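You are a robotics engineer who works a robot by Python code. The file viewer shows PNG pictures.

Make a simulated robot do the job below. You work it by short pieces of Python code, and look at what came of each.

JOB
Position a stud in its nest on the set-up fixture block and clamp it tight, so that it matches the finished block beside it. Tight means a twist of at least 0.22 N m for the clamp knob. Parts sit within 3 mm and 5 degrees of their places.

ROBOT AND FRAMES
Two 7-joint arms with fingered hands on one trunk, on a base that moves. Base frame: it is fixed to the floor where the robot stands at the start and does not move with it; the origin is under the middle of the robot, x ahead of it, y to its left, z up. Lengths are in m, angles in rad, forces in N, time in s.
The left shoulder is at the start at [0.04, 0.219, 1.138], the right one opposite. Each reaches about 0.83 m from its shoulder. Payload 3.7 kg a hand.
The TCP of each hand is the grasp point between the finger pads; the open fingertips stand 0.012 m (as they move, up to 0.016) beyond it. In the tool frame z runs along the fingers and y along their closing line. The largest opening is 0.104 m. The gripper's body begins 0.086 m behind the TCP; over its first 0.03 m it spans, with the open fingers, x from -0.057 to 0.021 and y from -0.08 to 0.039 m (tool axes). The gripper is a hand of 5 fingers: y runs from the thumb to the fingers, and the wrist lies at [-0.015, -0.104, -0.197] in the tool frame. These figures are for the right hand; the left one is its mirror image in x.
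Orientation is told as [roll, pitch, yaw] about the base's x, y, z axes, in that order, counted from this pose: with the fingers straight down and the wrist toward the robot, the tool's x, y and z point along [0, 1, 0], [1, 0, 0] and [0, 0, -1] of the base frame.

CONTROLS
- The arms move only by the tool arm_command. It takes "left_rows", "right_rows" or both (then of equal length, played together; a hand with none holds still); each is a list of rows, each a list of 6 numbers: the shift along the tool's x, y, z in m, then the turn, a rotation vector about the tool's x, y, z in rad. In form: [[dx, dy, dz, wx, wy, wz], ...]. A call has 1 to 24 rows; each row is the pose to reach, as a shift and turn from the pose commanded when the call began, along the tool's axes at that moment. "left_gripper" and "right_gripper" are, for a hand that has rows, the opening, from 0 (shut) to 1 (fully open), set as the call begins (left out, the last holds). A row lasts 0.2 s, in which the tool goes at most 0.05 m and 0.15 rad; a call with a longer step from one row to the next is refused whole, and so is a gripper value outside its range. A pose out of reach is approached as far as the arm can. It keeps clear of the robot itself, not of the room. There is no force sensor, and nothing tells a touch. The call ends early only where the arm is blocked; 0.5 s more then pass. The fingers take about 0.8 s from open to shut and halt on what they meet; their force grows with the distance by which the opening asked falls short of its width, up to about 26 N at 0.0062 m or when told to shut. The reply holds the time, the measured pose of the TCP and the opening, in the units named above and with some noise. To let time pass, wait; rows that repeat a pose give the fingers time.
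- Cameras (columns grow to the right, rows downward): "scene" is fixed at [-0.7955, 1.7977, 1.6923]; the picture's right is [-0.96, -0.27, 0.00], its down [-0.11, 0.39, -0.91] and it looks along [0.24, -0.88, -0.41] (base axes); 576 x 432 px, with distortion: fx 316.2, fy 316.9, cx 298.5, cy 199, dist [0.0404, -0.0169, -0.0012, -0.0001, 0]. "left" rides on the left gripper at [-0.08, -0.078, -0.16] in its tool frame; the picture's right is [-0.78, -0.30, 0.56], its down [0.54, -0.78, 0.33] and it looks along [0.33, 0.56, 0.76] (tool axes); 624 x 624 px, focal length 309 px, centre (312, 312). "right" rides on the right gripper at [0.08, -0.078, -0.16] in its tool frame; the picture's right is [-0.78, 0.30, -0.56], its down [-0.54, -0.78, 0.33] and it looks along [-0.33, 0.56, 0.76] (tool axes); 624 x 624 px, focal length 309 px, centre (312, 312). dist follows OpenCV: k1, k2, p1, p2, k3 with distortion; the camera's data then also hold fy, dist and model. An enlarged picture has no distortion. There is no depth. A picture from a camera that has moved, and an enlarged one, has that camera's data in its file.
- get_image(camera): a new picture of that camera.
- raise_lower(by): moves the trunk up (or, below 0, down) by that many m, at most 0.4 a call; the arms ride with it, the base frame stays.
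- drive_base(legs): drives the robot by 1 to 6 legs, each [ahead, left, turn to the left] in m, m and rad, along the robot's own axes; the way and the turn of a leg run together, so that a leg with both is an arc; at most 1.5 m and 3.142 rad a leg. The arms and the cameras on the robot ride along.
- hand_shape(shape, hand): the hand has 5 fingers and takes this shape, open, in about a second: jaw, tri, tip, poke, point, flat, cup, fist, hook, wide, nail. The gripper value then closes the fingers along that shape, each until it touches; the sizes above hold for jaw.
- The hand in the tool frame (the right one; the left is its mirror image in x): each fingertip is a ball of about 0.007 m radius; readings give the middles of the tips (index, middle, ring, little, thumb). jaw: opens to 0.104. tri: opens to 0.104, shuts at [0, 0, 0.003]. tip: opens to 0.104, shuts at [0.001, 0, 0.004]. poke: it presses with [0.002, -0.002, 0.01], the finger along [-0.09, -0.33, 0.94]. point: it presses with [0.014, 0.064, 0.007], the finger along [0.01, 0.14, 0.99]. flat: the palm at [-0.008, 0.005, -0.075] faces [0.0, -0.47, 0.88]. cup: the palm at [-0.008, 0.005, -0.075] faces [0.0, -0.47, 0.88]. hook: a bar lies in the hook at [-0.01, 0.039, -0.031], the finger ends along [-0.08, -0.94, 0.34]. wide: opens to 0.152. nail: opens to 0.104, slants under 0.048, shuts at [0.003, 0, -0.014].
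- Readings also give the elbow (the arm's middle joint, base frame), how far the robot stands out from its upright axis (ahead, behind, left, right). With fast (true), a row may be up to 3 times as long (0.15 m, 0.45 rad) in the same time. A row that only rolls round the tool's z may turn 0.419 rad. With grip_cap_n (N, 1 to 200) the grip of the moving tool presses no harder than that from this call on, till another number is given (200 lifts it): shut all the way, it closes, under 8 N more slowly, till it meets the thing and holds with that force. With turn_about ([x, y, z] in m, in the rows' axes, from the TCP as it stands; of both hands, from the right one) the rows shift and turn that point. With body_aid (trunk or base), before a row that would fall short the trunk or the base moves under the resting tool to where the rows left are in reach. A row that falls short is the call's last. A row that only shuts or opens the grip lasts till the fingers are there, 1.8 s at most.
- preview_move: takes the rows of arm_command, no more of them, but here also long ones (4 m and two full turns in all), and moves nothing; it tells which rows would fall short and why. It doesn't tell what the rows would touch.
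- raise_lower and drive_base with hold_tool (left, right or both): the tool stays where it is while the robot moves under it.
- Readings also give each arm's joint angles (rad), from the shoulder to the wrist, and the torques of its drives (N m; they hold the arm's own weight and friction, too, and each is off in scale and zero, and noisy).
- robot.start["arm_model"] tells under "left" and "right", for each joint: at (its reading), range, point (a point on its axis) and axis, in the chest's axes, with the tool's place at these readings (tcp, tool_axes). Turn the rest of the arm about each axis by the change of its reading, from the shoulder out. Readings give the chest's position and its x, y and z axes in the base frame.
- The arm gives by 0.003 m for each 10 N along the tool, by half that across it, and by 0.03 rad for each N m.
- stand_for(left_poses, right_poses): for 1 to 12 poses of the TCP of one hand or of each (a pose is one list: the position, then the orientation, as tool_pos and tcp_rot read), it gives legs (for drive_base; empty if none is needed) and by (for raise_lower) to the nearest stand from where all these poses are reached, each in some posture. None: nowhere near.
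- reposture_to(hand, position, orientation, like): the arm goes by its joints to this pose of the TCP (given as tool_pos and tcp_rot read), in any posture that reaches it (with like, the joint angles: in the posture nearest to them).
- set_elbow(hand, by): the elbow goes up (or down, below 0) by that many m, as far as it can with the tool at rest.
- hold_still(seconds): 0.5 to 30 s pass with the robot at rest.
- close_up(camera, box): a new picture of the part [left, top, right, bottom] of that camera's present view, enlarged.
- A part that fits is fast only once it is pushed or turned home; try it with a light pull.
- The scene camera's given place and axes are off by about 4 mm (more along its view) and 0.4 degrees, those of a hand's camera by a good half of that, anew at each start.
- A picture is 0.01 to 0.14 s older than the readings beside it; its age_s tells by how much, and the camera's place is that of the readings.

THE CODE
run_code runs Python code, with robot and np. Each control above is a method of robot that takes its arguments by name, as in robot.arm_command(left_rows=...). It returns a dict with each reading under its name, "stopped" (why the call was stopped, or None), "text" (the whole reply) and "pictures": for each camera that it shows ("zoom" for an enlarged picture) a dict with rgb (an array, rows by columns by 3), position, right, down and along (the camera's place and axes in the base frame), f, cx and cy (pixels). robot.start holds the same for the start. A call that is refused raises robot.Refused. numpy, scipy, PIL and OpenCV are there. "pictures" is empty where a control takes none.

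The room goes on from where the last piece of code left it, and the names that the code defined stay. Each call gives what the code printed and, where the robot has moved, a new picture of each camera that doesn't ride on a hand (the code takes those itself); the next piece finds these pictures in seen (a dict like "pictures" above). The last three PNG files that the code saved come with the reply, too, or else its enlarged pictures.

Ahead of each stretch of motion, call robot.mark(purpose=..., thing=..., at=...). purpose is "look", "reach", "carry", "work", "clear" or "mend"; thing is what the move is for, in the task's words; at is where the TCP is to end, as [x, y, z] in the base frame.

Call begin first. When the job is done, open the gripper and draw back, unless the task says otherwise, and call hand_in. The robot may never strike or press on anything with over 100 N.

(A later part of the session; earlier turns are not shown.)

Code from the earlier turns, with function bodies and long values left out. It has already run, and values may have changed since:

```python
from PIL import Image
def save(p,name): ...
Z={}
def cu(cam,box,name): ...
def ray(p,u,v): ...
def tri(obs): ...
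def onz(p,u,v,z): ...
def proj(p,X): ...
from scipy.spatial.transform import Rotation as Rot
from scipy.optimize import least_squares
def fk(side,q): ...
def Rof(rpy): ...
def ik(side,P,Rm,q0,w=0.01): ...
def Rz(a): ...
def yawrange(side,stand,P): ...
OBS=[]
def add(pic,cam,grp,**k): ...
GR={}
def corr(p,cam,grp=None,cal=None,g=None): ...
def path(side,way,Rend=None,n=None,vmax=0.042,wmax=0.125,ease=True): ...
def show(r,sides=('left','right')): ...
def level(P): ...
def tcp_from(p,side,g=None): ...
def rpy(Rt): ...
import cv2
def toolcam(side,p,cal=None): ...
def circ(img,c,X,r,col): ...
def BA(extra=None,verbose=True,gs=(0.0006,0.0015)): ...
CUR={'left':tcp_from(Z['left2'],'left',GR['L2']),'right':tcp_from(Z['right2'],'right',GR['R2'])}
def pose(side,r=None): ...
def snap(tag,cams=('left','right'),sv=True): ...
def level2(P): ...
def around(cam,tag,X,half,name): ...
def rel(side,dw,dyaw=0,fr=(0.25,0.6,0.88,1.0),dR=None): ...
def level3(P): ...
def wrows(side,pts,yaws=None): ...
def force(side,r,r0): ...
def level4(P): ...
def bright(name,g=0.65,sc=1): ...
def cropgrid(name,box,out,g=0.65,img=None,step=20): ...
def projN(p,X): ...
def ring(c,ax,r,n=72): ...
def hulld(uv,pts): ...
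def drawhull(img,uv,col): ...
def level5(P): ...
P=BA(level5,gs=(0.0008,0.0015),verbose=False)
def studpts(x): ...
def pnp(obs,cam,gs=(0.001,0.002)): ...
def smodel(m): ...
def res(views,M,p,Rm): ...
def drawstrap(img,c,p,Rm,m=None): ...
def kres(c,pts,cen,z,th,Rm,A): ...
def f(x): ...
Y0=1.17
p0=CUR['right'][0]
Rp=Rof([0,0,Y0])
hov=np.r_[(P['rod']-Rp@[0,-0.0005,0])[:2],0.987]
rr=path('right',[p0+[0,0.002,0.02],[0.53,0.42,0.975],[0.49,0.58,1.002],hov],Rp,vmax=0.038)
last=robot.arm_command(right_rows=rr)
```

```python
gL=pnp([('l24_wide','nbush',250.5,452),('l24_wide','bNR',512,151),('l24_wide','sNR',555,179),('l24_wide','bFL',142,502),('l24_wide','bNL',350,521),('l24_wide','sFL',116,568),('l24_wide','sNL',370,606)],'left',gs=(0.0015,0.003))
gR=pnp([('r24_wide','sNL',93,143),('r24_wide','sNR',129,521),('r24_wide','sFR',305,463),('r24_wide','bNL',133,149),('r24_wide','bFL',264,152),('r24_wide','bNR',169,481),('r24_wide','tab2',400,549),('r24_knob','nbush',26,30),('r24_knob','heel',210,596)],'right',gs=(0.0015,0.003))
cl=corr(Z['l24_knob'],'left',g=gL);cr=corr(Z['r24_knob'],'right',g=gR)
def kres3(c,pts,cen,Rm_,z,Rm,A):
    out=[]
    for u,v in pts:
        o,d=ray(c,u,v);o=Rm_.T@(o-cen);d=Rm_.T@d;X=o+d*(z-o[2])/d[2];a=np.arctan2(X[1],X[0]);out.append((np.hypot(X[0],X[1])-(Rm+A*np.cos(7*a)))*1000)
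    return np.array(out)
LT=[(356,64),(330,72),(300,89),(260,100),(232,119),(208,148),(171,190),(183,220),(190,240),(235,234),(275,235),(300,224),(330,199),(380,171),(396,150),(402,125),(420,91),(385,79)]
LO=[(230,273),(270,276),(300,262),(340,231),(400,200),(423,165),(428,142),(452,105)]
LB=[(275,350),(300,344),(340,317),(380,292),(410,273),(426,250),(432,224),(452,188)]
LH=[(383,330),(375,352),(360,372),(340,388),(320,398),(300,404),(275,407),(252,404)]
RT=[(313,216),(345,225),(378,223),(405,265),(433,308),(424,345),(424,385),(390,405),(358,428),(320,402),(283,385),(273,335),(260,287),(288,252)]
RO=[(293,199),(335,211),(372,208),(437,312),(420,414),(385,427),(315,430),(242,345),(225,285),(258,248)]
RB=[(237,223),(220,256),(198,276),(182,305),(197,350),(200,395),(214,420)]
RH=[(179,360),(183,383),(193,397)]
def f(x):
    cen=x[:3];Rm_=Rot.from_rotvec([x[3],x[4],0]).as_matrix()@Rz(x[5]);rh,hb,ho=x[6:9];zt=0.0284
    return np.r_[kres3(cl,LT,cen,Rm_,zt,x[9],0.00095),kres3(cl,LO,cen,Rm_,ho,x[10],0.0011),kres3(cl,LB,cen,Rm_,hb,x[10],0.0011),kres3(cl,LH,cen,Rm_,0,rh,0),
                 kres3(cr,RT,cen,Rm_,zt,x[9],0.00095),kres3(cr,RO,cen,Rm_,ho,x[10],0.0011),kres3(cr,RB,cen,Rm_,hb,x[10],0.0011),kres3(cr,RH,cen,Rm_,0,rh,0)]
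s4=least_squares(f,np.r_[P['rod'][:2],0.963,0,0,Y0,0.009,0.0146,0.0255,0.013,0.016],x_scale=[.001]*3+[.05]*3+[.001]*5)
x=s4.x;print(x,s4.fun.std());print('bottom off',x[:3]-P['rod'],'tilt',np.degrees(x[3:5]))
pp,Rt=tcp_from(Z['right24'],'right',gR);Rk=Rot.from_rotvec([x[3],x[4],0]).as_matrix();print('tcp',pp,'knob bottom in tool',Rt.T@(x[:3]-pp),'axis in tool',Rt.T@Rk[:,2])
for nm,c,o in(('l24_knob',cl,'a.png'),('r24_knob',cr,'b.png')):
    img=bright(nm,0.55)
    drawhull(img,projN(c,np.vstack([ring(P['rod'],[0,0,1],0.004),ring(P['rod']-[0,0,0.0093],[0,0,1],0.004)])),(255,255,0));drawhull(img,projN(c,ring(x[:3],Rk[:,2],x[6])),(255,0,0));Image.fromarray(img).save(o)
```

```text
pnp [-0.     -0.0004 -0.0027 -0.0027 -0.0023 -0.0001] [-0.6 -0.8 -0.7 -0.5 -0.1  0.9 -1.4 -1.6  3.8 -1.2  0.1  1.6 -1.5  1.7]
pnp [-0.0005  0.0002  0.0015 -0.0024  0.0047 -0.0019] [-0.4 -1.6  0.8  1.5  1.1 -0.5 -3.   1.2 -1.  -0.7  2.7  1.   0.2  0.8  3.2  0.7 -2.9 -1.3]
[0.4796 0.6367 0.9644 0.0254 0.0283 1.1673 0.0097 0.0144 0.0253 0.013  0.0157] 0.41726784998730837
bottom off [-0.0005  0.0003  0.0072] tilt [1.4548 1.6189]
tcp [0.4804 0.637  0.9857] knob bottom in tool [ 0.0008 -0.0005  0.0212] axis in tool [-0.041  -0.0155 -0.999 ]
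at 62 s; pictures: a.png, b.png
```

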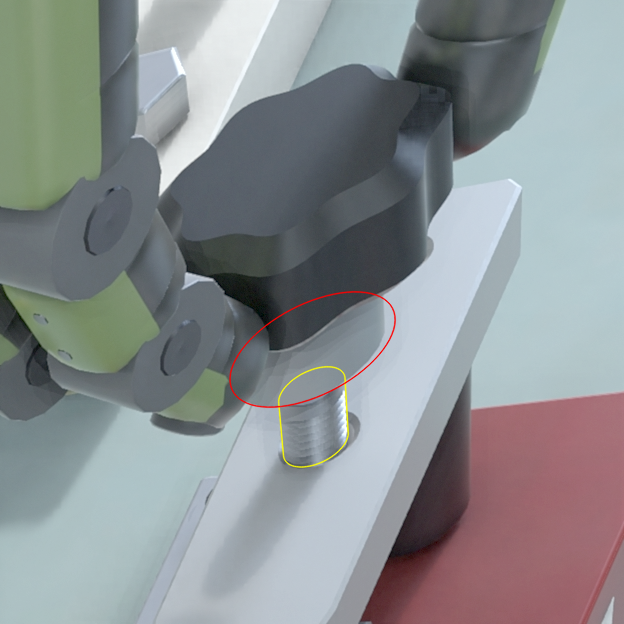

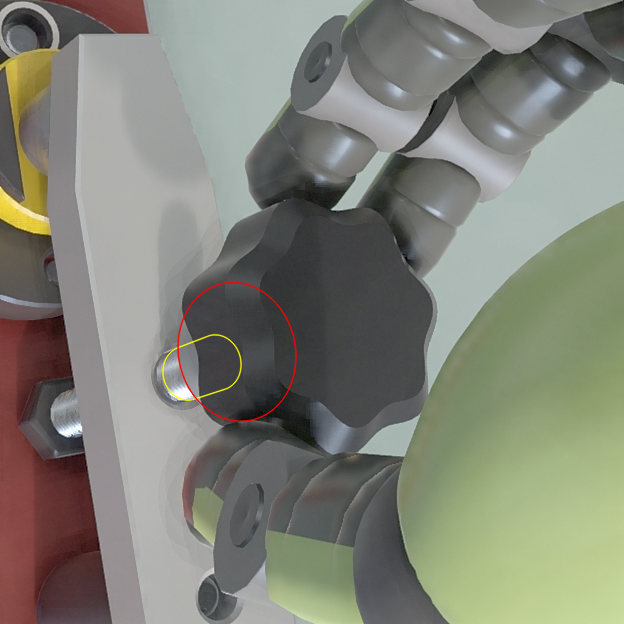

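```python
add('l24_wide','left','L24',nbush=(250.5,452),bNR=(512,151),sNR=(555,179),bFL=(142,502),bNL=(350,521),sFL=(116,568),sNL=(370,606),bNLb=(352,570))
add('l24_knob','left','L24',rodbase=(316.5,442))
add('r24_wide','right','R24',sNL=(93,143),sNR=(129,521),sFR=(305,463),bNL=(133,149),bFL=(264,152),bNR=(169,481),tab2=(400,549),bNLb=(116,170),bNRb=(147,477))
add('r24_knob','right','R24',nbush=(26,30),heel=(210,596),rodbase=(181,375))
add('l18_wide','left','L18',nbush=(244,515.5),bNR=(505,215),sNR=(547,243),bFL=(135,567),bNL=(344,586),bluehole=(60,89))
add('r18_wide','right','R18',nbush=(88.5,183),sFL=(63,96),sNR=(295,431),bFL=(93,108),bNR=(307,399))
OBS[:]=[o for o in OBS if not(o[0]=='l_setup' and o[3]=='heel')]
def level6(P):
    r=level5(P);r.extend((P['rodbase']-P['rod'])[:2]/0.0002);return r
P=BA(level6,gs=(0.001,0.002))
for n in('nhole','rod','rodbase','heel','bFL','bNL','bNR','bFR','mheel','mknob'): print(n,P[n])
cl=corr(Z['l24_knob'],'left','L24');cr=corr(Z['r24_knob'],'right','R24')
def f(x):
    cen=x[:3];Rm_=Rot.from_rotvec([x[3],x[4],0]).as_matrix()@Rz(x[5]);rh,hb,ho=x[6:9];zt=x[11]
    return np.r_[kres3(cl,LT,cen,Rm_,zt,x[9],0.00095),kres3(cl,LO,cen,Rm_,ho,x[10],0.0011),kres3(cl,LB,cen,Rm_,hb,x[10],0.0011),kres3(cl,LH,cen,Rm_,0,rh,0),
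                 kres3(cr,RT,cen,Rm_,zt,x[9],0.00095),kres3(cr,RO,cen,Rm_,ho,x[10],0.0011),kres3(cr,RB,cen,Rm_,hb,x[10],0.0011),kres3(cr,RH,cen,Rm_,0,rh,0)]
s4=least_squares(f,np.r_[P['rod'][:2],0.963,0,0,Y0,0.009,0.0146,0.0255,0.013,0.016,0.0284],x_scale=[.001]*3+[.05]*3+[.001]*6,loss='soft_l1',f_scale=0.3)
x=s4.x;print(x,s4.fun.std(),s4.fun.round(1));print('bottom off',x[:3]-P['rod'],'tilt',np.degrees(x[3:5]))
pp,Rt=tcp_from(Z['right24'],'right',GR['R24']);Rk=Rot.from_rotvec([x[3],x[4],0]).as_matrix();print('tcp',pp,'knob bottom in tool',Rt.T@(x[:3]-pp),'axis in tool',Rt.T@Rk[:,2])
for nm,c,o in(('l24_knob',cl,'a.png'),('r24_knob',cr,'b.png')):
    img=bright(nm,0.55)
    drawhull(img,projN(c,np.vstack([ring(P['rod'],[0,0,1],0.004),ring(P['rod']-[0,0,0.0093],[0,0,1],0.004)])),(255,255,0));drawhull(img,projN(c,ring(x[:3],Rk[:,2],x[6])),(255,0,0));Image.fromarray(img).save(o)
```

```text
rms 1.0557671295134718 [('l_parts', 'knob', array([-1.3, -3.5])), ('r2_strap', 'knob', array([-0.6,  2.8])), ('r12_wide', 'bNL', array([16.6, -9.8])), ('r24_knob', 'heel', array([-4. , -0.6]))]
left [-0.0012  0.001   0.0039  0.0026  0.0009 -0.0039]
right [ 0.001   0.0011 -0.0027 -0.0004  0.0046 -0.0025]
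scene [-0.0022 -0.0001 -0.0024  0.006  -0.0012  0.0019]
L0 [-0.0016 -0.0004  0.0004 -0.0001 -0.0011  0.0007]
L1 [-0.0007 -0.0001 -0.0001  0.0001 -0.0002 -0.0012]
L12 [-0.     -0.0002 -0.0001  0.0002  0.     -0.0002]
L18 [-0.     -0.0002 -0.0002  0.0006 -0.0005  0.0003]
L2 [ 0.0003  0.0005  0.0009 -0.0001  0.0001  0.0005]
L24 [-0.0001  0.0001 -0.0006  0.0003  0.0001  0.    ]
L3 [-0.0008  0.0008  0.0001 -0.0003 -0.0004  0.0005]
L4 [ 0.      0.0003 -0.     -0.0003  0.0001 -0.0003]
L7 [ 0.0001  0.0003  0.0012 -0.0008 -0.0002 -0.0005]
L8 [-0.0002 -0.0013  0.0003  0.0004  0.0009 -0.001 ]
L9 [ 0.001  -0.0003 -0.0003  0.0005 -0.0001  0.0003]
R0 [ 0.0005  0.0001  0.0003  0.0008  0.0006 -0.0009]
R1 [ 0.0007 -0.0002 -0.0005  0.0014  0.0004  0.0005]
R12 [ 0.0005 -0.0008 -0.0001 -0.0002  0.0015  0.0013]
R18 [ 0.0007 -0.     -0.0002 -0.      0.0005 -0.0005]
R2 [-0.0002  0.0007  0.     -0.0005  0.0006 -0.0005]
R24 [ 0.0006  0.0004  0.0008 -0.0011  0.0012 -0.0009]
R3 [ 0.      0.0003  0.0001  0.0003 -0.0001 -0.0013]
R7 [-0.0001  0.0005 -0.0005 -0.0017 -0.001   0.0011]
R8 [-0.0003  0.0002  0.0001 -0.0002 -0.0007 -0.0003]
R9 [-0.001  -0.0004  0.0002  0.0012 -0.0008  0.0001]
nhole [0.4701 0.6813 0.9202]
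rod [0.4799 0.6362 0.9572]
rodbase [0.4799 0.6361 0.9474]
heel [0.4867 0.605  0.9431]
bFL [0.4938 0.7224 0.8996]
bNL [0.4318 0.7087 0.8996]
bNR [0.4606 0.5775 0.8996]
bFR [0.5221 0.5907 0.8996]
mheel [0.5509 0.8333 0.9478]
mknob [0.5434 0.8648 0.9769]
[0.4798 0.6364 0.9622 0.0126 0.032  1.1564 0.0085 0.0161 0.0271 0.013  0.0159 0.03  ] 0.1760104516487796 [-0.  -0.  -0.2 -0.  -0.1  0.3 -0.   0.1 -0.2  0.1 -0.1  0.1 -0.1 -0.2 -0.1  0.2 -0.1  0.1  0.2  0.2 -0.2 -0.2  0.1 -0.1  0.1  0.2 -0.1  0.1  0.4 -0.1 -0.3
 -0.1  0.2 -0.1 -0.  -0.2  0.   0.2  0.1 -0.1 -0.2  0.  -0.1  0.1  0.1  0.  -0.  -0.  -0.   0.1 -0.1  0.   0.   0.2 -0.   0.  -0.1 -0.1  0.2 -0.   0.1 -0.
 -0.9  0.2  0.2 -0.2 -0.  -0.1  0.   0.1  0.  -0.  -0.1 -0.2  0.2  0.1]
bottom off [-0.0002  0.0002  0.005 ] tilt [0.7237 1.8308]
tcp [0.4803 0.6368 0.9864] knob bottom in tool [ 0.0004 -0.0005  0.0242] axis in tool [-0.0358 -0.0029 -0.9994]
at 62 s; pictures: a.png, b.png
```

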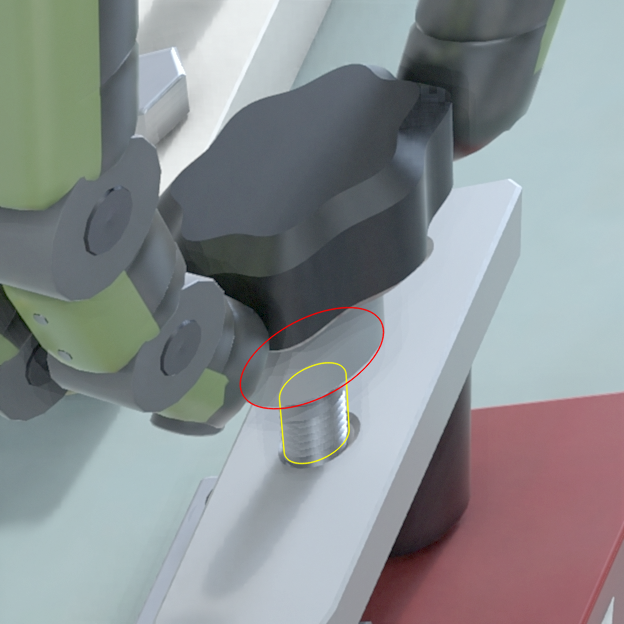

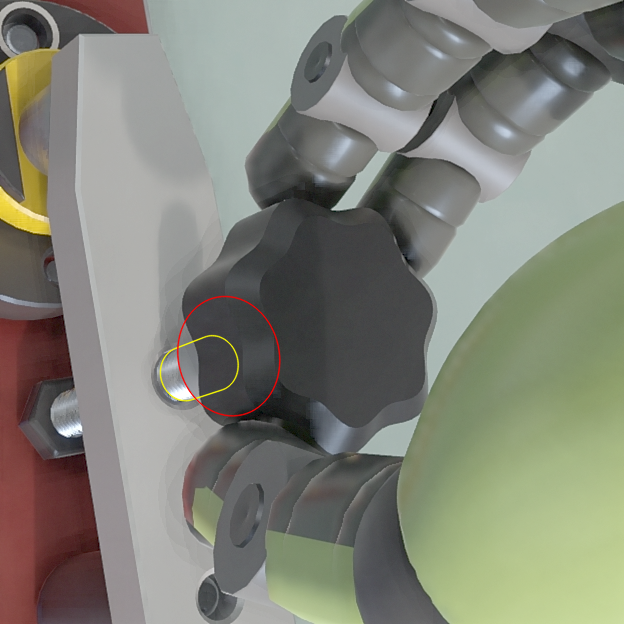

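```python
ref=last
c=np.array([0.0001,-0.0001,0])
last=robot.arm_command(right_rows=wrows('right',[c+[0,0,-0.0025],c+[0,0,-0.0045],c+[0,0,-0.006],c+[0,0,-0.007]]))
show(last,['right']);print(force('right',last,ref));snap('25',sv=False)
cu('right',[235,300,365,430],'r25_knob');around('left','24',[0.48,0.636,0.968],52,'l25_knob')
Image.fromarray(bright('r25_knob',0.55)).save('a.png');Image.fromarray(bright('l25_knob',0.55)).save('b.png')
```

```text
t 62.6 stopped None
right [0.4819, 0.6372, 0.9806] [0.0, 0.003, 1.168] open 0.0259 elbow [0.3975, 0.2456, 1.1968]
  q [1.745, 0.417, -1.691, 1.684, -1.635, 0.89, -2.777] tau [15.31, -0.2, 6.42, -0.53, -0.12, -0.61, 0.1]
  tips [[0.0091, 0.019, 0.0044], [-0.0082, 0.0197, 0.0043], [-0.0248, -0.0044, -0.0661], [-0.037, -0.0053, -0.0713], [0.0006, -0.023, 0.0033]]
[-0.3141 -0.3336  0.8599]
left cam tcp [0.431  0.9008 1.0357] [-0.0035 -0.0044 -0.4453]
right cam tcp [0.4815 0.6363 0.979 ] [0.0022 0.0034 1.1698]
r25_knob 4.80 times; it has an f, cx and cy of its own (624, 624, 3)
l25_knob 6.00 times; it has an f, cx and cy of its own (624, 624, 3)
at 63 s; pictures: scene, l25_knob.png, a.png, b.png
```

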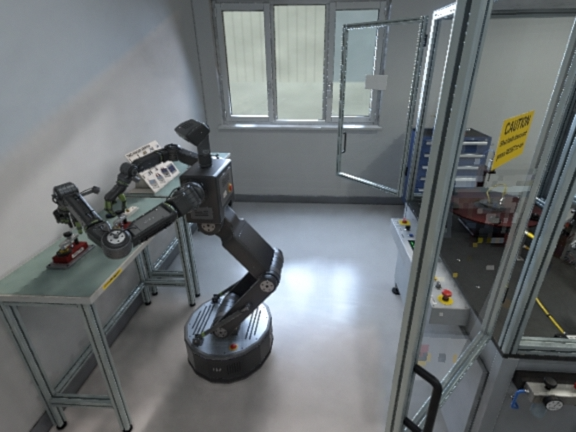

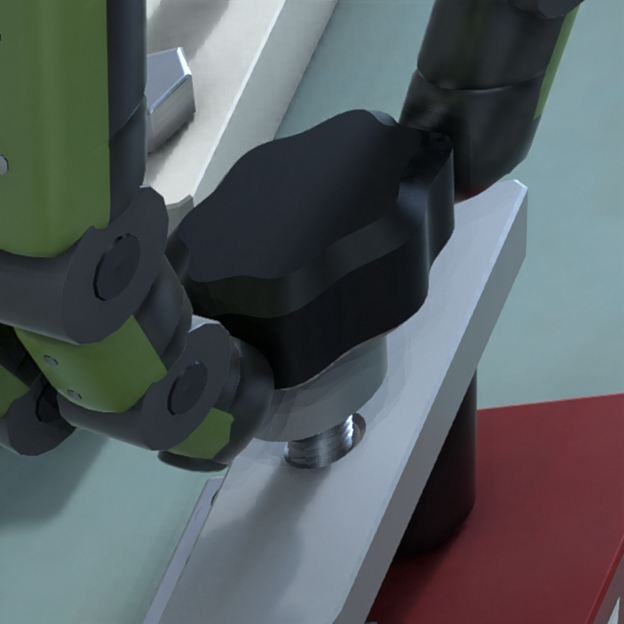

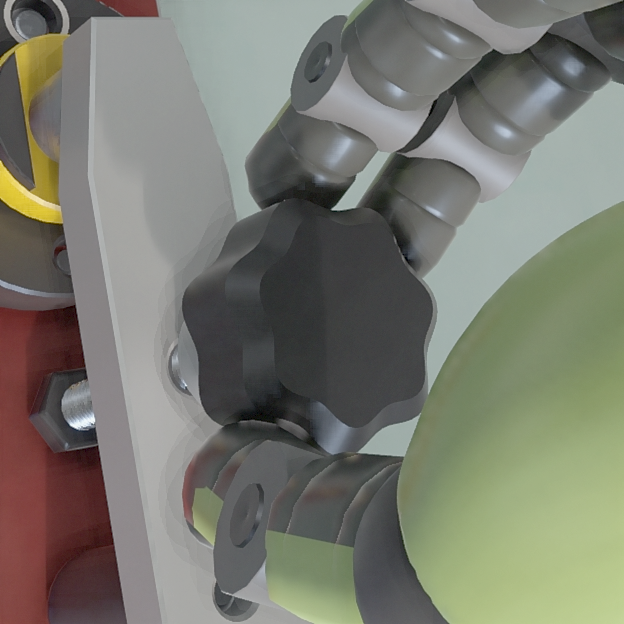

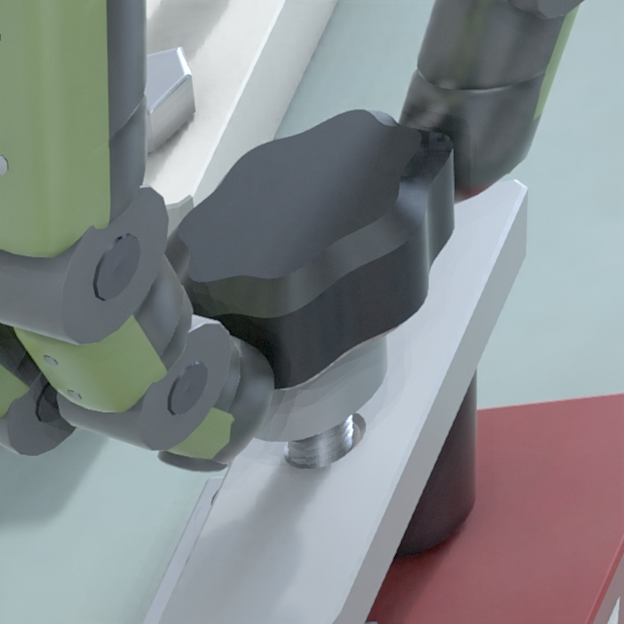

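```python
KX=s4.x.copy()
def knobcurves(cen,Rm_):
    t=np.linspace(0,2*np.pi,141)
    out=[]
    for z,Rm,A in((KX[11],KX[9],0.00095),(KX[8],KX[10],0.0011),(KX[7],KX[10],0.0011),(0,KX[6],0)):
        r=Rm+A*np.cos(7*t);out.append(cen+np.c_[r*np.cos(t),r*np.sin(t),np.full_like(t,z)]@Rm_.T)
    return out
def drawknob(img,c,cen,Rm_,col=(255,0,0),which=(0,2,3)):
    cs=knobcurves(cen,Rm_)
    for i in which: cv2.polylines(img,[(projN(c,cs[i])*16).astype(np.int32)],True,col,1,cv2.LINE_AA,4)
Rk=Rot.from_rotvec([KX[3],KX[4],0]).as_matrix()@Rz(KX[5])
cl=corr(Z['l25_knob'],'left','L24')
img=bright('l25_knob',0.55);drawknob(img,cl,KX[:3]+[0.0001,-0.0001,-0.007],Rk)
drawhull(img,projN(cl,ring(P['rodbase'],[0,0,1],0.004)),(255,255,0));Image.fromarray(img).save('a.png')
```

```text
at 63 s; pictures: a.png
```

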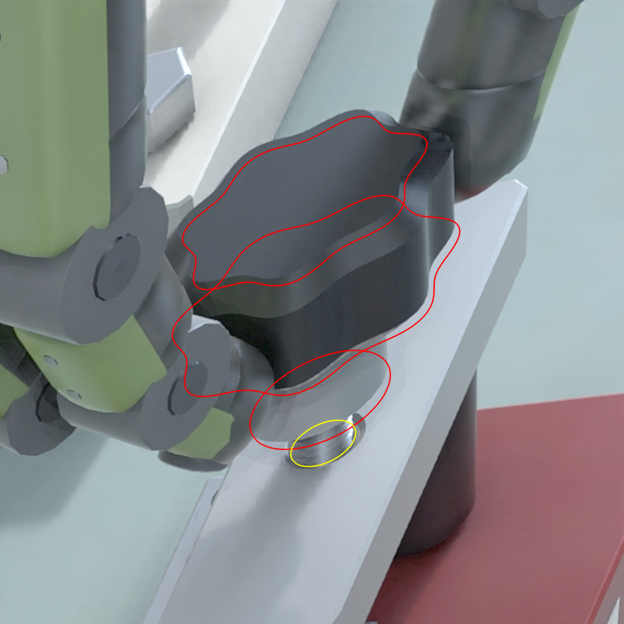

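```python
last=robot.arm_command(right_rows=wrows('right',[[0,0,-0.0012]]))
show(last,['right']);print(force('right',last,ref));snap('26',sv=False)
cu('right',[235,300,365,430],'r26_knob');around('left','24',[0.48,0.636,0.968],52,'l26_knob')
def shift(a,b,box,m=40):
    A=cv2.cvtColor(bright(a,0.55),cv2.COLOR_RGB2GRAY);B=cv2.cvtColor(bright(b,0.55),cv2.COLOR_RGB2GRAY);x0,y0,x1,y1=box
    X0,Y0_=max(0,x0-m),max(0,y0-m)
    r=cv2.matchTemplate(B[Y0_:y1+m,X0:x1+m],A[y0:y1,x0:x1],cv2.TM_CCOEFF_NORMED);_,mx,_,(i,j)=cv2.minMaxLoc(r)
    def sub(l,c,r_): return 0.5*(l-r_)/(l-2*c+r_)
    di=sub(*r[j,i-1:i+2]) if 0<i<r.shape[1]-1 else 0;dj=sub(*r[j-1:j+2,i]) if 0<j<r.shape[0]-1 else 0
    return np.round([i+di+X0-x0,j+dj+Y0_-y0,mx],2)
print('knob',shift('l25_knob','l26_knob',(220,100,400,330)),'finger',shift('l25_knob','l26_knob',(100,330,260,440)),'block',shift('l25_knob','l26_knob',(400,380,580,580)))
print('in hand',shift('r25_knob','r26_knob',(200,220,440,420)),'strap',shift('r25_knob','r26_knob',(10,5,200,200),m=5))
Image.fromarray(bright('l26_knob',0.55)).save('b.png')
```

```text
t 63.0 stopped None
right [0.4821, 0.6372, 0.9791] [0.0, 0.003, 1.168] open 0.0259 elbow [0.3983, 0.2426, 1.1917]
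  q [1.742, 0.417, -1.693, 1.684, -1.637, 0.888, -2.777] tau [15.19, 0.15, 6.53, -0.28, -0.22, -0.61, 0.13]
  tips [[0.0091, 0.019, 0.0044], [-0.0082, 0.0197, 0.0043], [-0.0248, -0.0044, -0.0661], [-0.037, -0.0053, -0.0713], [0.0006, -0.023, 0.0033]]
[-0.4702 -0.2833  0.7202]
left cam tcp [0.431  0.9008 1.0357] [-0.0035 -0.0044 -0.4452]
right cam tcp [0.4814 0.6359 0.9779] [0.0013 0.0039 1.1685]
r26_knob 4.80 times; it has an f, cx and cy of its own (624, 624, 3)
l26_knob 6.00 times; it has an f, cx and cy of its own (624, 624, 3)
knob [-0.73  8.78  0.99] finger [0.14 7.81 0.99] block [0.03 0.05 1.  ]
in hand [-0.05  0.08  0.99] strap [ 2.03 -2.8   0.99]
at 63 s; pictures: scene, r26_knob.png, l26_knob.png, b.png
```

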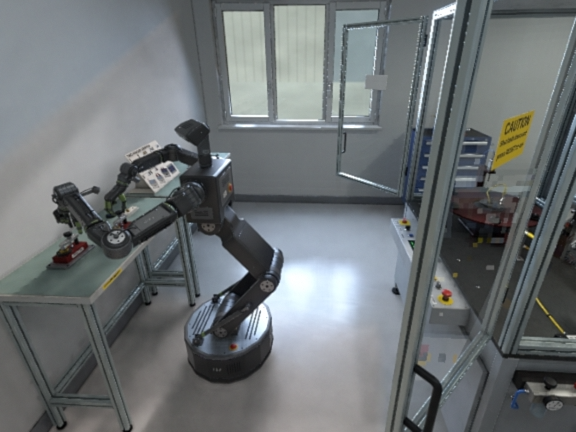

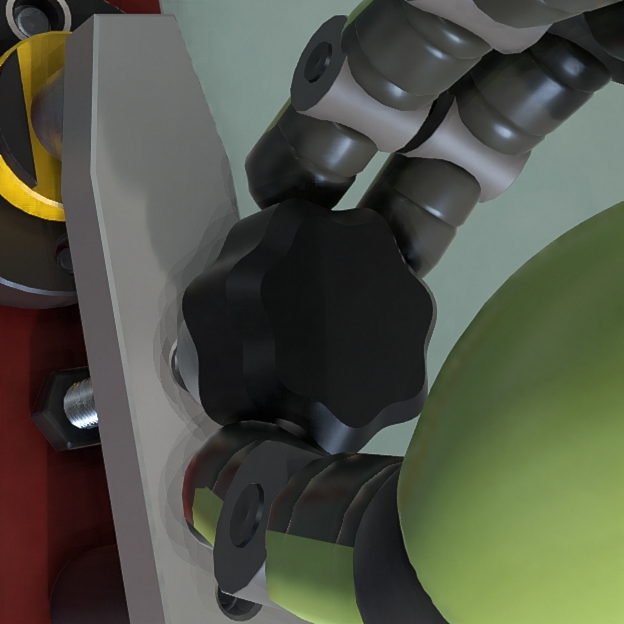

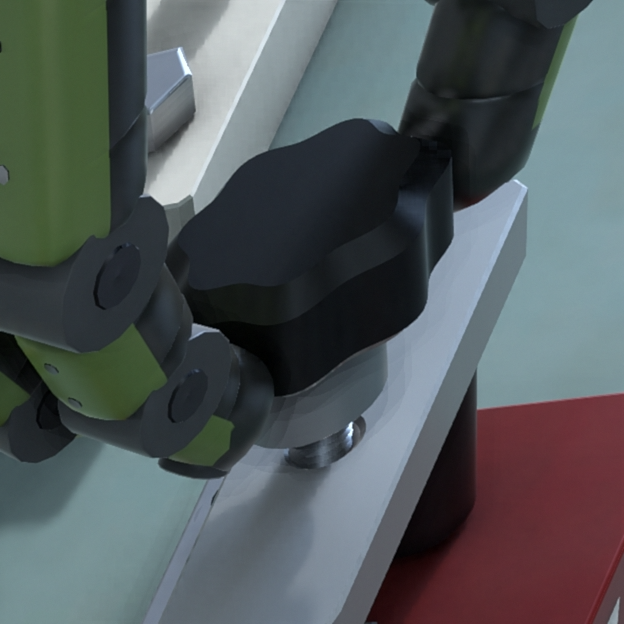

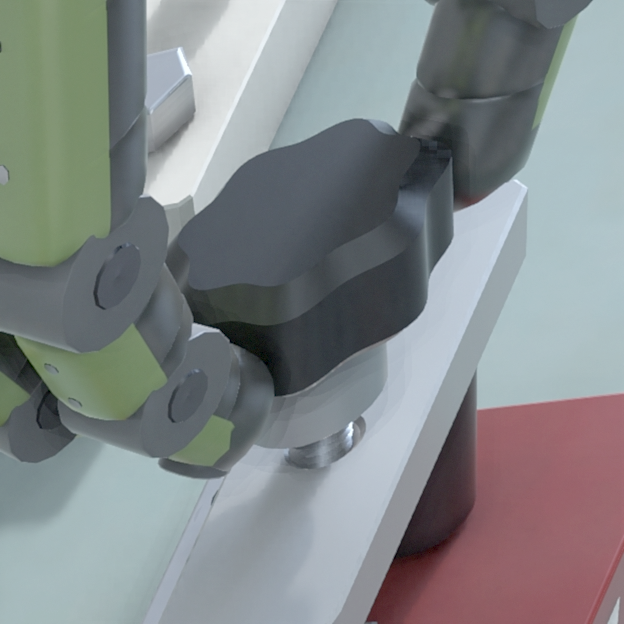

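```python
prev='l26_knob';tot=0
for i in range(4):
    last=robot.arm_command(right_rows=wrows('right',[[0,0,-0.0014]]));tot+=0.0014
    nm='l27_%d'%i;around('left','24',[0.48,0.636,0.968],52,nm)
    o=int(tot*6500)
    k=shift(prev,nm,(220,100+o,400,330+o));print('knob',k,'block',shift(prev,nm,(400,380,580,580)),'F',force('right',last,ref),last['right_tool_pos'])
    prev=nm
    if k[1]<5.5: break
snap('27',sv=False);cu('right',[235,300,365,430],'r27_knob');print('in hand',shift('r26_knob','r27_knob',(200,220,440,420)))
Image.fromarray(bright(prev,0.55)).save('a.png');Image.fromarray(bright('r27_knob',0.55)).save('b.png');show(last,['right'])
```

```text
l27_0 6.00 times; it has an f, cx and cy of its own (624, 624, 3)
knob [7.81 6.97 0.99] block [ 0.04 -0.09  1.  ] F [-0.2275 -0.2193  0.3044] [0.4821, 0.6373, 0.9774]
l27_1 6.00 times; it has an f, cx and cy of its own (624, 624, 3)
knob [-0.17  9.84  0.99] block [-0.23 -0.36  1.  ] F [-1.0302  0.591   0.8024] [0.4797, 0.6367, 0.9772]
l27_2 6.00 times; it has an f, cx and cy of its own (624, 624, 3)
knob [-3.54  1.79  1.  ] block [-2.81  1.18  1.  ] F [-2.7247  0.3259  3.5363] [0.4799, 0.6366, 0.9769]
left cam tcp [0.4296 0.9    1.0357] [-0.005  -0.0035 -0.446 ]
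right cam tcp [0.4793 0.6359 0.9755] [0.0025 0.0032 1.1707]
r27_knob 4.80 times; it has an f, cx and cy of its own (624, 624, 3)
in hand [-1.03 -3.    0.97]
t 64.1 stopped None
right [0.4799, 0.6366, 0.9769] [0.0, 0.001, 1.17] open 0.0263 elbow [0.3964, 0.244, 1.1928]
  q [1.737, 0.419, -1.695, 1.686, -1.644, 0.881, -2.775] tau [14.25, 1.45, 5.12, -1.24, -0.55, -0.23, -0.01]
  tips [[0.0091, 0.019, 0.0044], [-0.0082, 0.0197, 0.0043], [-0.0248, -0.0044, -0.0661], [-0.037, -0.0053, -0.0713], [0.0006, -0.023, 0.0033]]
at 64 s; pictures: scene, r27_knob.png, a.png, b.png
```

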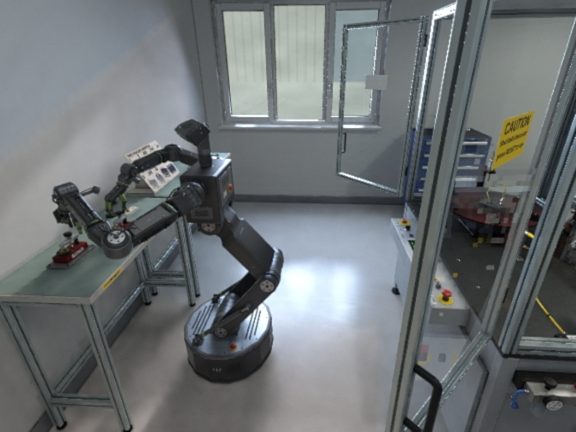

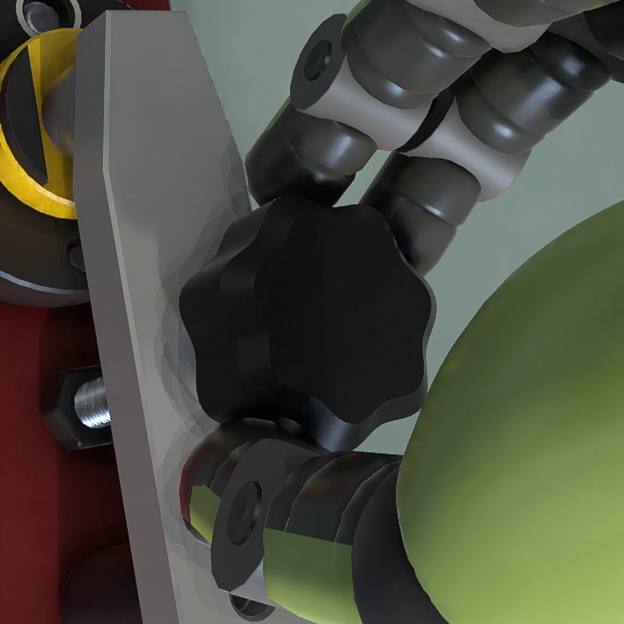

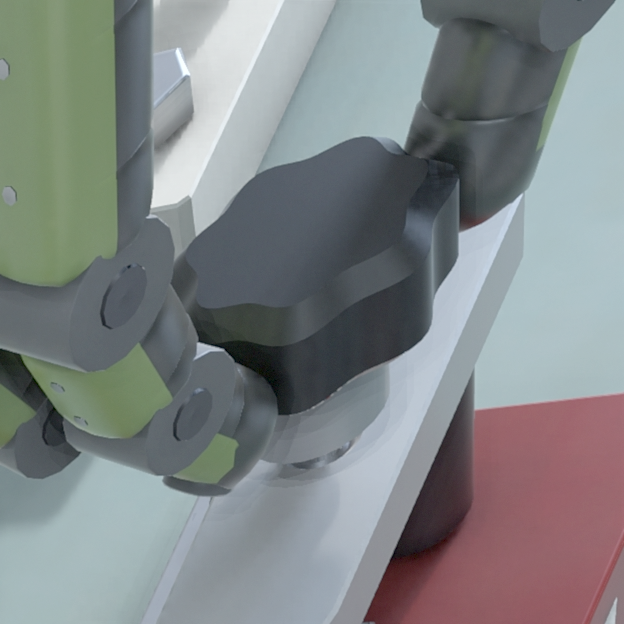

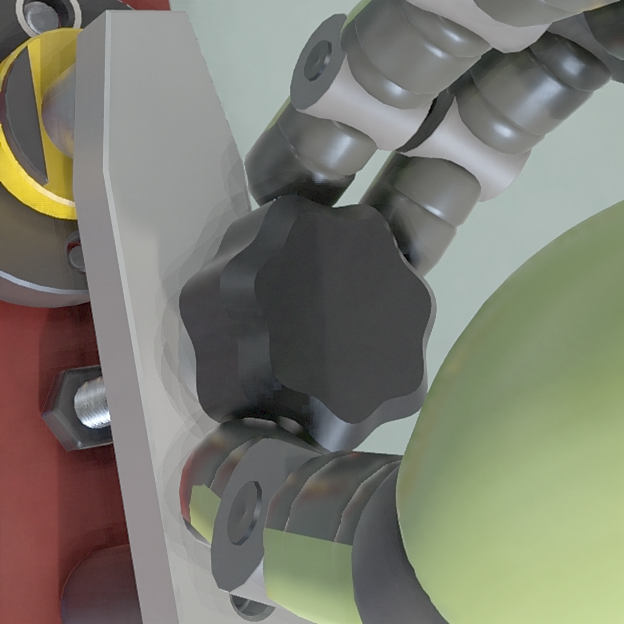

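```python
ST=3*2*np.pi/7
def roll(total,n,dz=0):
    t=np.arange(1,n+1)/n;s=0.7*t+0.3*(t*t*(3-2*t))
    return [[0,0,dz*x,0,0,total*x] for x in s]
rows=roll(ST,12)
pv=robot.preview_move(right_rows=rows);print(pv['text'])
if 'every row is in reach' in pv['text']:
    robot.mark(purpose='work',thing='clamp knob',at=[0.480,0.636,0.976])
    last=robot.arm_command(right_rows=rows,grip_cap_n=9)
    show(last,['right']);print([l for l in last['text'].split('\n') if 'allow' in l]);snap('28',sv=False)
    cu('right',[235,300,365,430],'r28_knob');around('left','24',[0.48,0.636,0.968],52,'l28_knob');print('in hand',shift('r27_knob','r28_knob',(200,220,440,420)))
    Image.fromarray(bright('l28_knob',0.55)).save('a.png');Image.fromarray(bright('r28_knob',0.55)).save('b.png');save(Z['left28'],'left.png')
```

```text
every row is in reach
right fingertips at the last pose, as now bent (base frame): [[0.491, 0.618, 0.97], [0.473, 0.616, 0.97], [0.456, 0.64, 1.04], [0.444, 0.64, 1.045], [0.48, 0.66, 0.971]]
t 67.0 stopped None
right [0.4805, 0.6357, 0.9768] [0.003, 0.0, -1.528] open 0.0249 elbow [0.3468, 0.4662, 1.211]
  q [1.799, -0.321, -1.946, 0.796, -1.349, 2.014, -0.414] tau [14.77, 1.12, 2.51, -1.7, -0.35, 0.26, 0.17]
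  tips [[0.0091, 0.019, 0.0044], [-0.0082, 0.0197, 0.0043], [-0.0248, -0.0044, -0.0661], [-0.037, -0.0053, -0.0713], [-0.0007, -0.0218, 0.0034]]
["right joints allow a turn about the tool's z of: [0.175, -2.793]"]
left cam tcp [0.43   0.8995 1.0355] [-0.0049 -0.0028 -0.4462]
right cam tcp [0.4822 0.6363 0.975 ] [ 0.0039 -0.0001 -1.5266]
r28_knob 4.80 times; it has an f, cx and cy of its own (624, 624, 3)
l28_knob 6.00 times; it has an f, cx and cy of its own (624, 624, 3)
in hand [6.59 3.42 0.84]
at 67 s; pictures: scene, a.png, b.png, left.png
```

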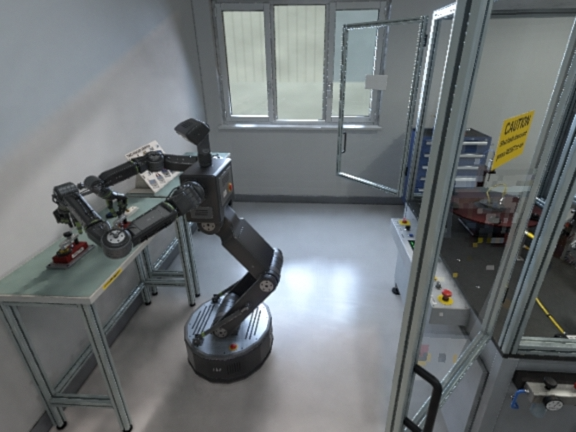

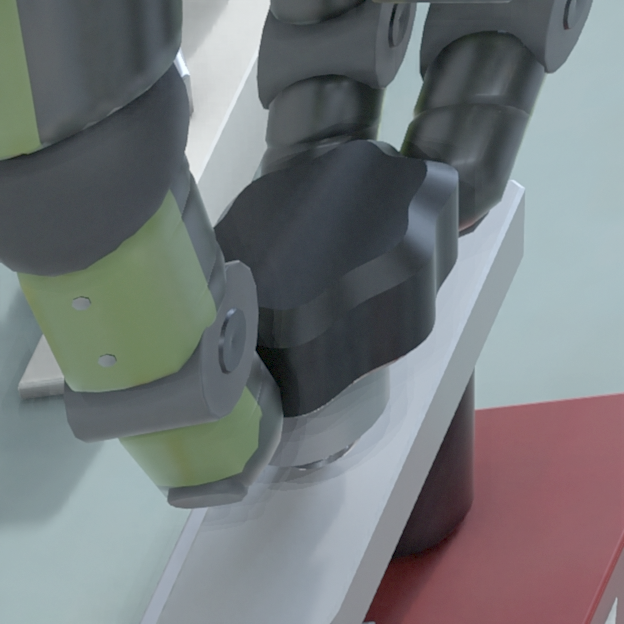

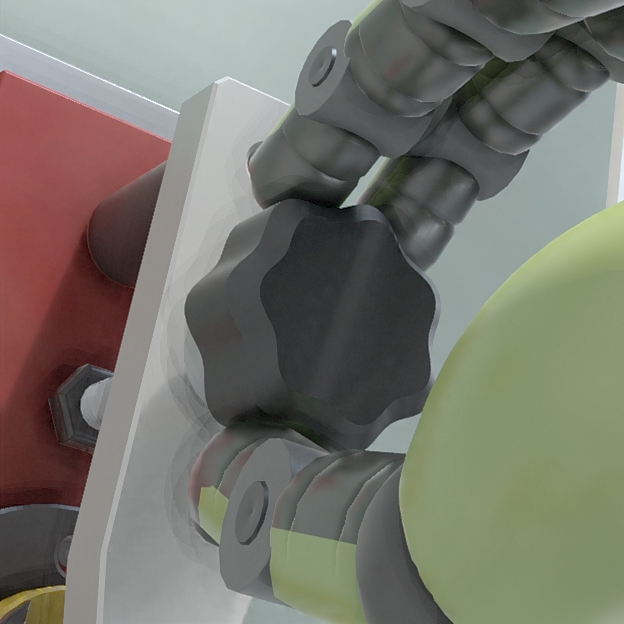

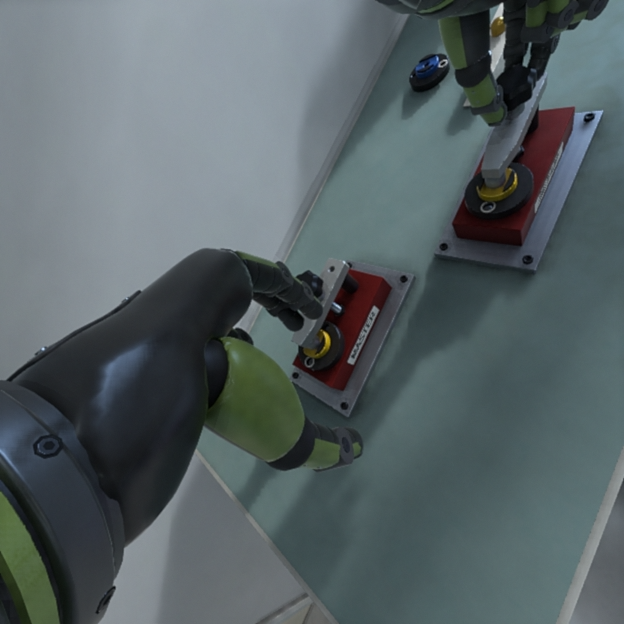

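```python
def sink(a,b):
    k=shift(a,b,(300,135,440,330),m=45);r_=shift(a,b,(410,400,600,600),m=20);return (k-r_)[:2],k[2]
print(sink('l27_2','l28_knob'))
def tz(r,r0):
    """wrench on the hand from the torque change; gives force and twist about the vertical through the TCP"""
    q=np.array(r['right_joint angles']);p,Rm,Js=fk('right',q);Rc=np.array(r['chest axes']).T
    J=np.array([np.r_[np.cross(a,p-o),a@(Rc.T@[0,0,1])] for a,o in Js])
    dt=np.array(r['right_joint torques'])-np.array(r0['right_joint torques']);w=1/np.array([0.7,0.7,0.35,0.35,0.12,0.1,0.06])
    W=np.linalg.lstsq(J*w[:,None],dt*w,rcond=None)[0];return np.r_[-(Rc@W[:3]),-W[3]]
ENDREF=[last];NS=1
def back(total=ST,dz=0.00054):
    rows=[[0,0,0,0,0,0]]+roll(-(total-0.1),7)+[[0,0,dz,0,0,-total]]
    d=np.diff([r[5] for r in rows]);assert np.abs(d).max()<0.419,d
    return robot.arm_command(right_rows=rows,right_gripper=0.46)
def roll(total,n,dz=0):
    t=np.arange(1,n+1)/n;s=0.8*t+0.2*(t*t*(3-2*t))
    return [[0,0,dz*x,0,0,total*x] for x in s]
def stroke(total=ST,n=9,cap=9):
    return robot.arm_command(right_rows=[[0,0,0,0,0,0]]+roll(total,n),right_gripper=0.0,grip_cap_n=cap)
last=back();show(last,['right']);around('left','24',[0.48,0.636,0.968],52,'lb1');cu('right',[235,300,365,430],'rb1');print('after return',sink('l28_knob','lb1'))
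Image.fromarray(bright('lb1',0.55)).save('a.png');Image.fromarray(bright('rb1',0.55)).save('b.png')
```

```text
(array([1.56, 1.04]), np.float64(0.49))
t 70.1 stopped None
right [0.4809, 0.6377, 0.9752] [0.0, 0.001, 1.175] open 0.0479 elbow [0.402, 0.2455, 1.1897]
  q [1.712, 0.421, -1.679, 1.689, -1.669, 0.892, -2.775] tau [14.76, 0.34, 6.69, 0.14, -0.04, -0.59, 0.17]
  tips [[0.009, 0.0314, 0.0033], [-0.0087, 0.0311, 0.0043], [-0.0249, -0.0072, -0.0547], [-0.0375, -0.008, -0.0616], [0.0002, -0.0311, 0.0022]]
lb1 6.00 times; it has an f, cx and cy of its own (624, 624, 3)
rb1 4.80 times; it has an f, cx and cy of its own (624, 624, 3)
after return (array([30.36,  9.85]), np.float64(0.47))
at 70 s; pictures: scene, rb1.png, a.png, b.png
```

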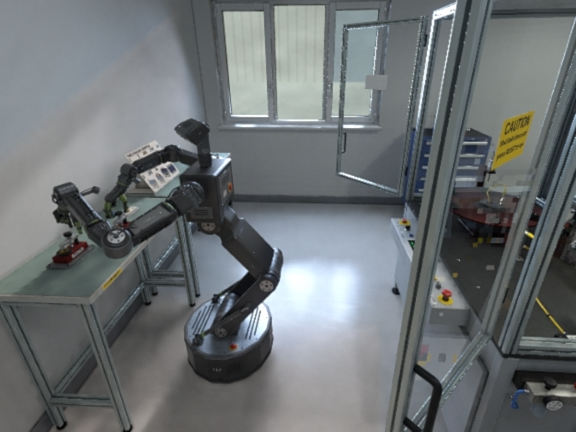

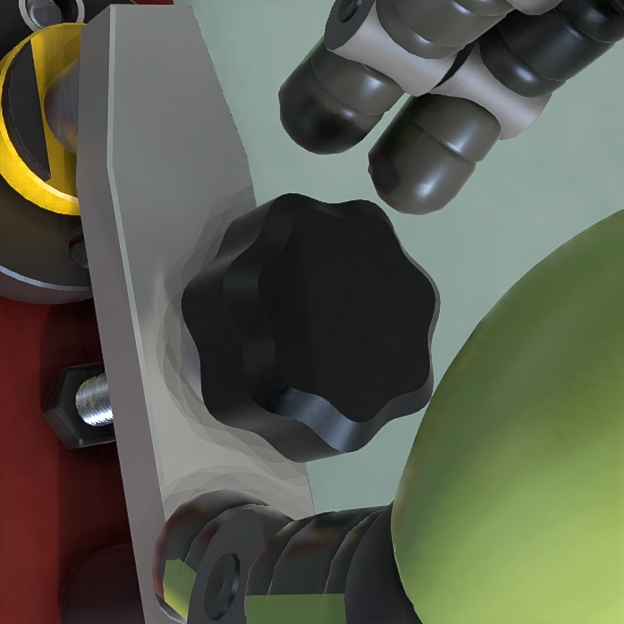

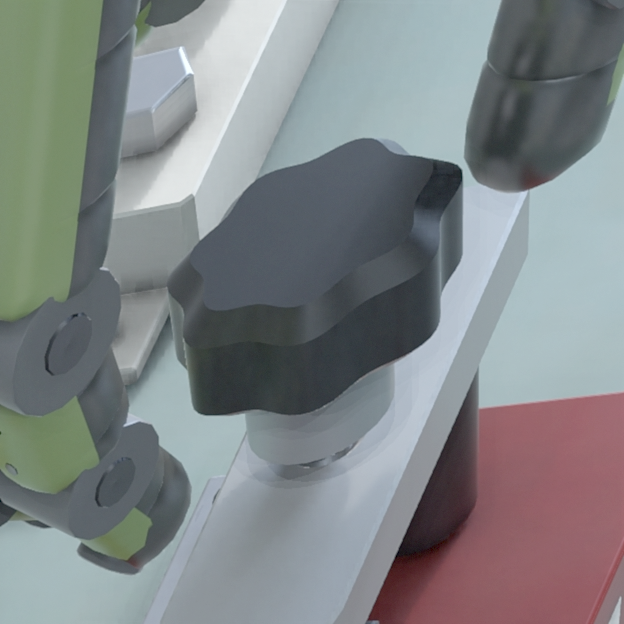

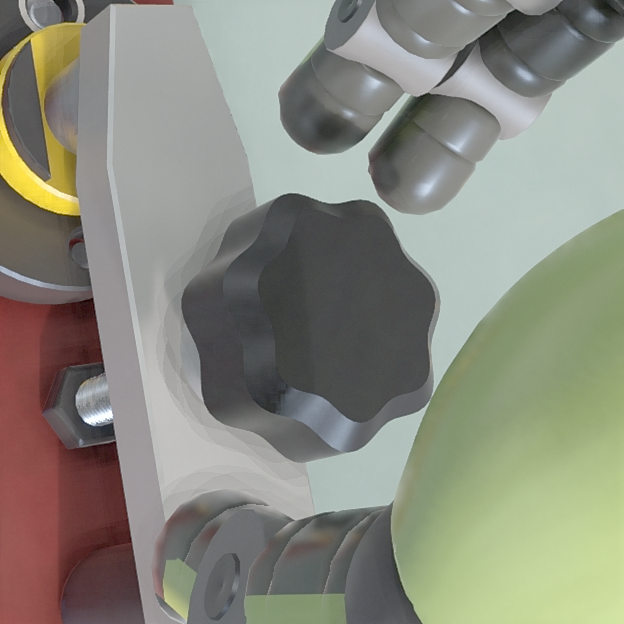

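```python
def sink(a,b):
    k=shift(a,b,(200,150,430,400),m=45);r_=shift(a,b,(470,380,600,600),m=20);return (k-r_)[:2],k[2]
def cycle(cap=9,check=True):
    global last,NS
    last=stroke(cap=cap);NS+=1;e=last
    W=tz(last,ENDREF[0]);print(NS,'t',last['time'],last['stopped'],last['right_tool_pos'],last['right_tcp_rot'],'open',last['right_opening'],'tau',last['right_joint torques'],'W',W)
    cu('right',[235,300,365,430],'re%d'%NS)
    ENDREF.append(last)
    if last['stopped'] or abs(W[3])>0.25: return False
    last=back();around('left','24',[0.48,0.636,0.968],52,'lb%d'%NS)
    print('   back',last['right_tool_pos'],last['right_tcp_rot'],'sink',sink('lb%d'%(NS-1),'lb%d'%NS),sink('lb1','lb%d'%NS))
    return not last['stopped']
for i in range(2):
    if not cycle(): break
cu('right',[235,300,365,430],'rb')
Image.fromarray(bright('lb%d'%NS,0.55)).save('a.png');Image.fromarray(bright('rb',0.55)).save('b.png');Image.fromarray(bright('re%d'%NS,0.55)).save('c.png')
```

```text
2 t 73.2 None [0.4813, 0.6368, 0.9739] [0.0, -0.007, -1.521] open 0.0253 tau [17.65, 2.02, 3.12, -2.62, -0.81, 0.51, 0.3] W [-1.2379 -1.0132 -5.8094  0.0613]
re2 4.80 times; it has an f, cx and cy of its own (624, 624, 3)
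lb2 6.00 times; it has an f, cx and cy of its own (624, 624, 3)
   back [0.4818, 0.6367, 0.9743] [-0.005, -0.002, 1.172] sink (array([0.18, 2.66]), np.float64(0.99)) (array([0.18, 2.66]), np.float64(0.99))
3 t 79.3 None [0.481, 0.6364, 0.9739] [0.002, -0.007, -1.53] open 0.0268 tau [16.25, 2.84, 2.27, -2.24, -0.94, 0.6, 0.29] W [-1.8718  1.3346 -2.6291  0.0164]
re3 4.80 times; it has an f, cx and cy of its own (624, 624, 3)
lb3 6.00 times; it has an f, cx and cy of its own (624, 624, 3)
   back [0.4809, 0.6367, 0.9742] [-0.001, -0.001, 1.172] sink (array([-0.29,  4.04]), np.float64(0.99)) (array([0.68, 5.49]), np.float64(0.97))
rb 4.80 times; it has an f, cx and cy of its own (624, 624, 3)
at 82 s; pictures: scene, a.png, b.png, c.png
```

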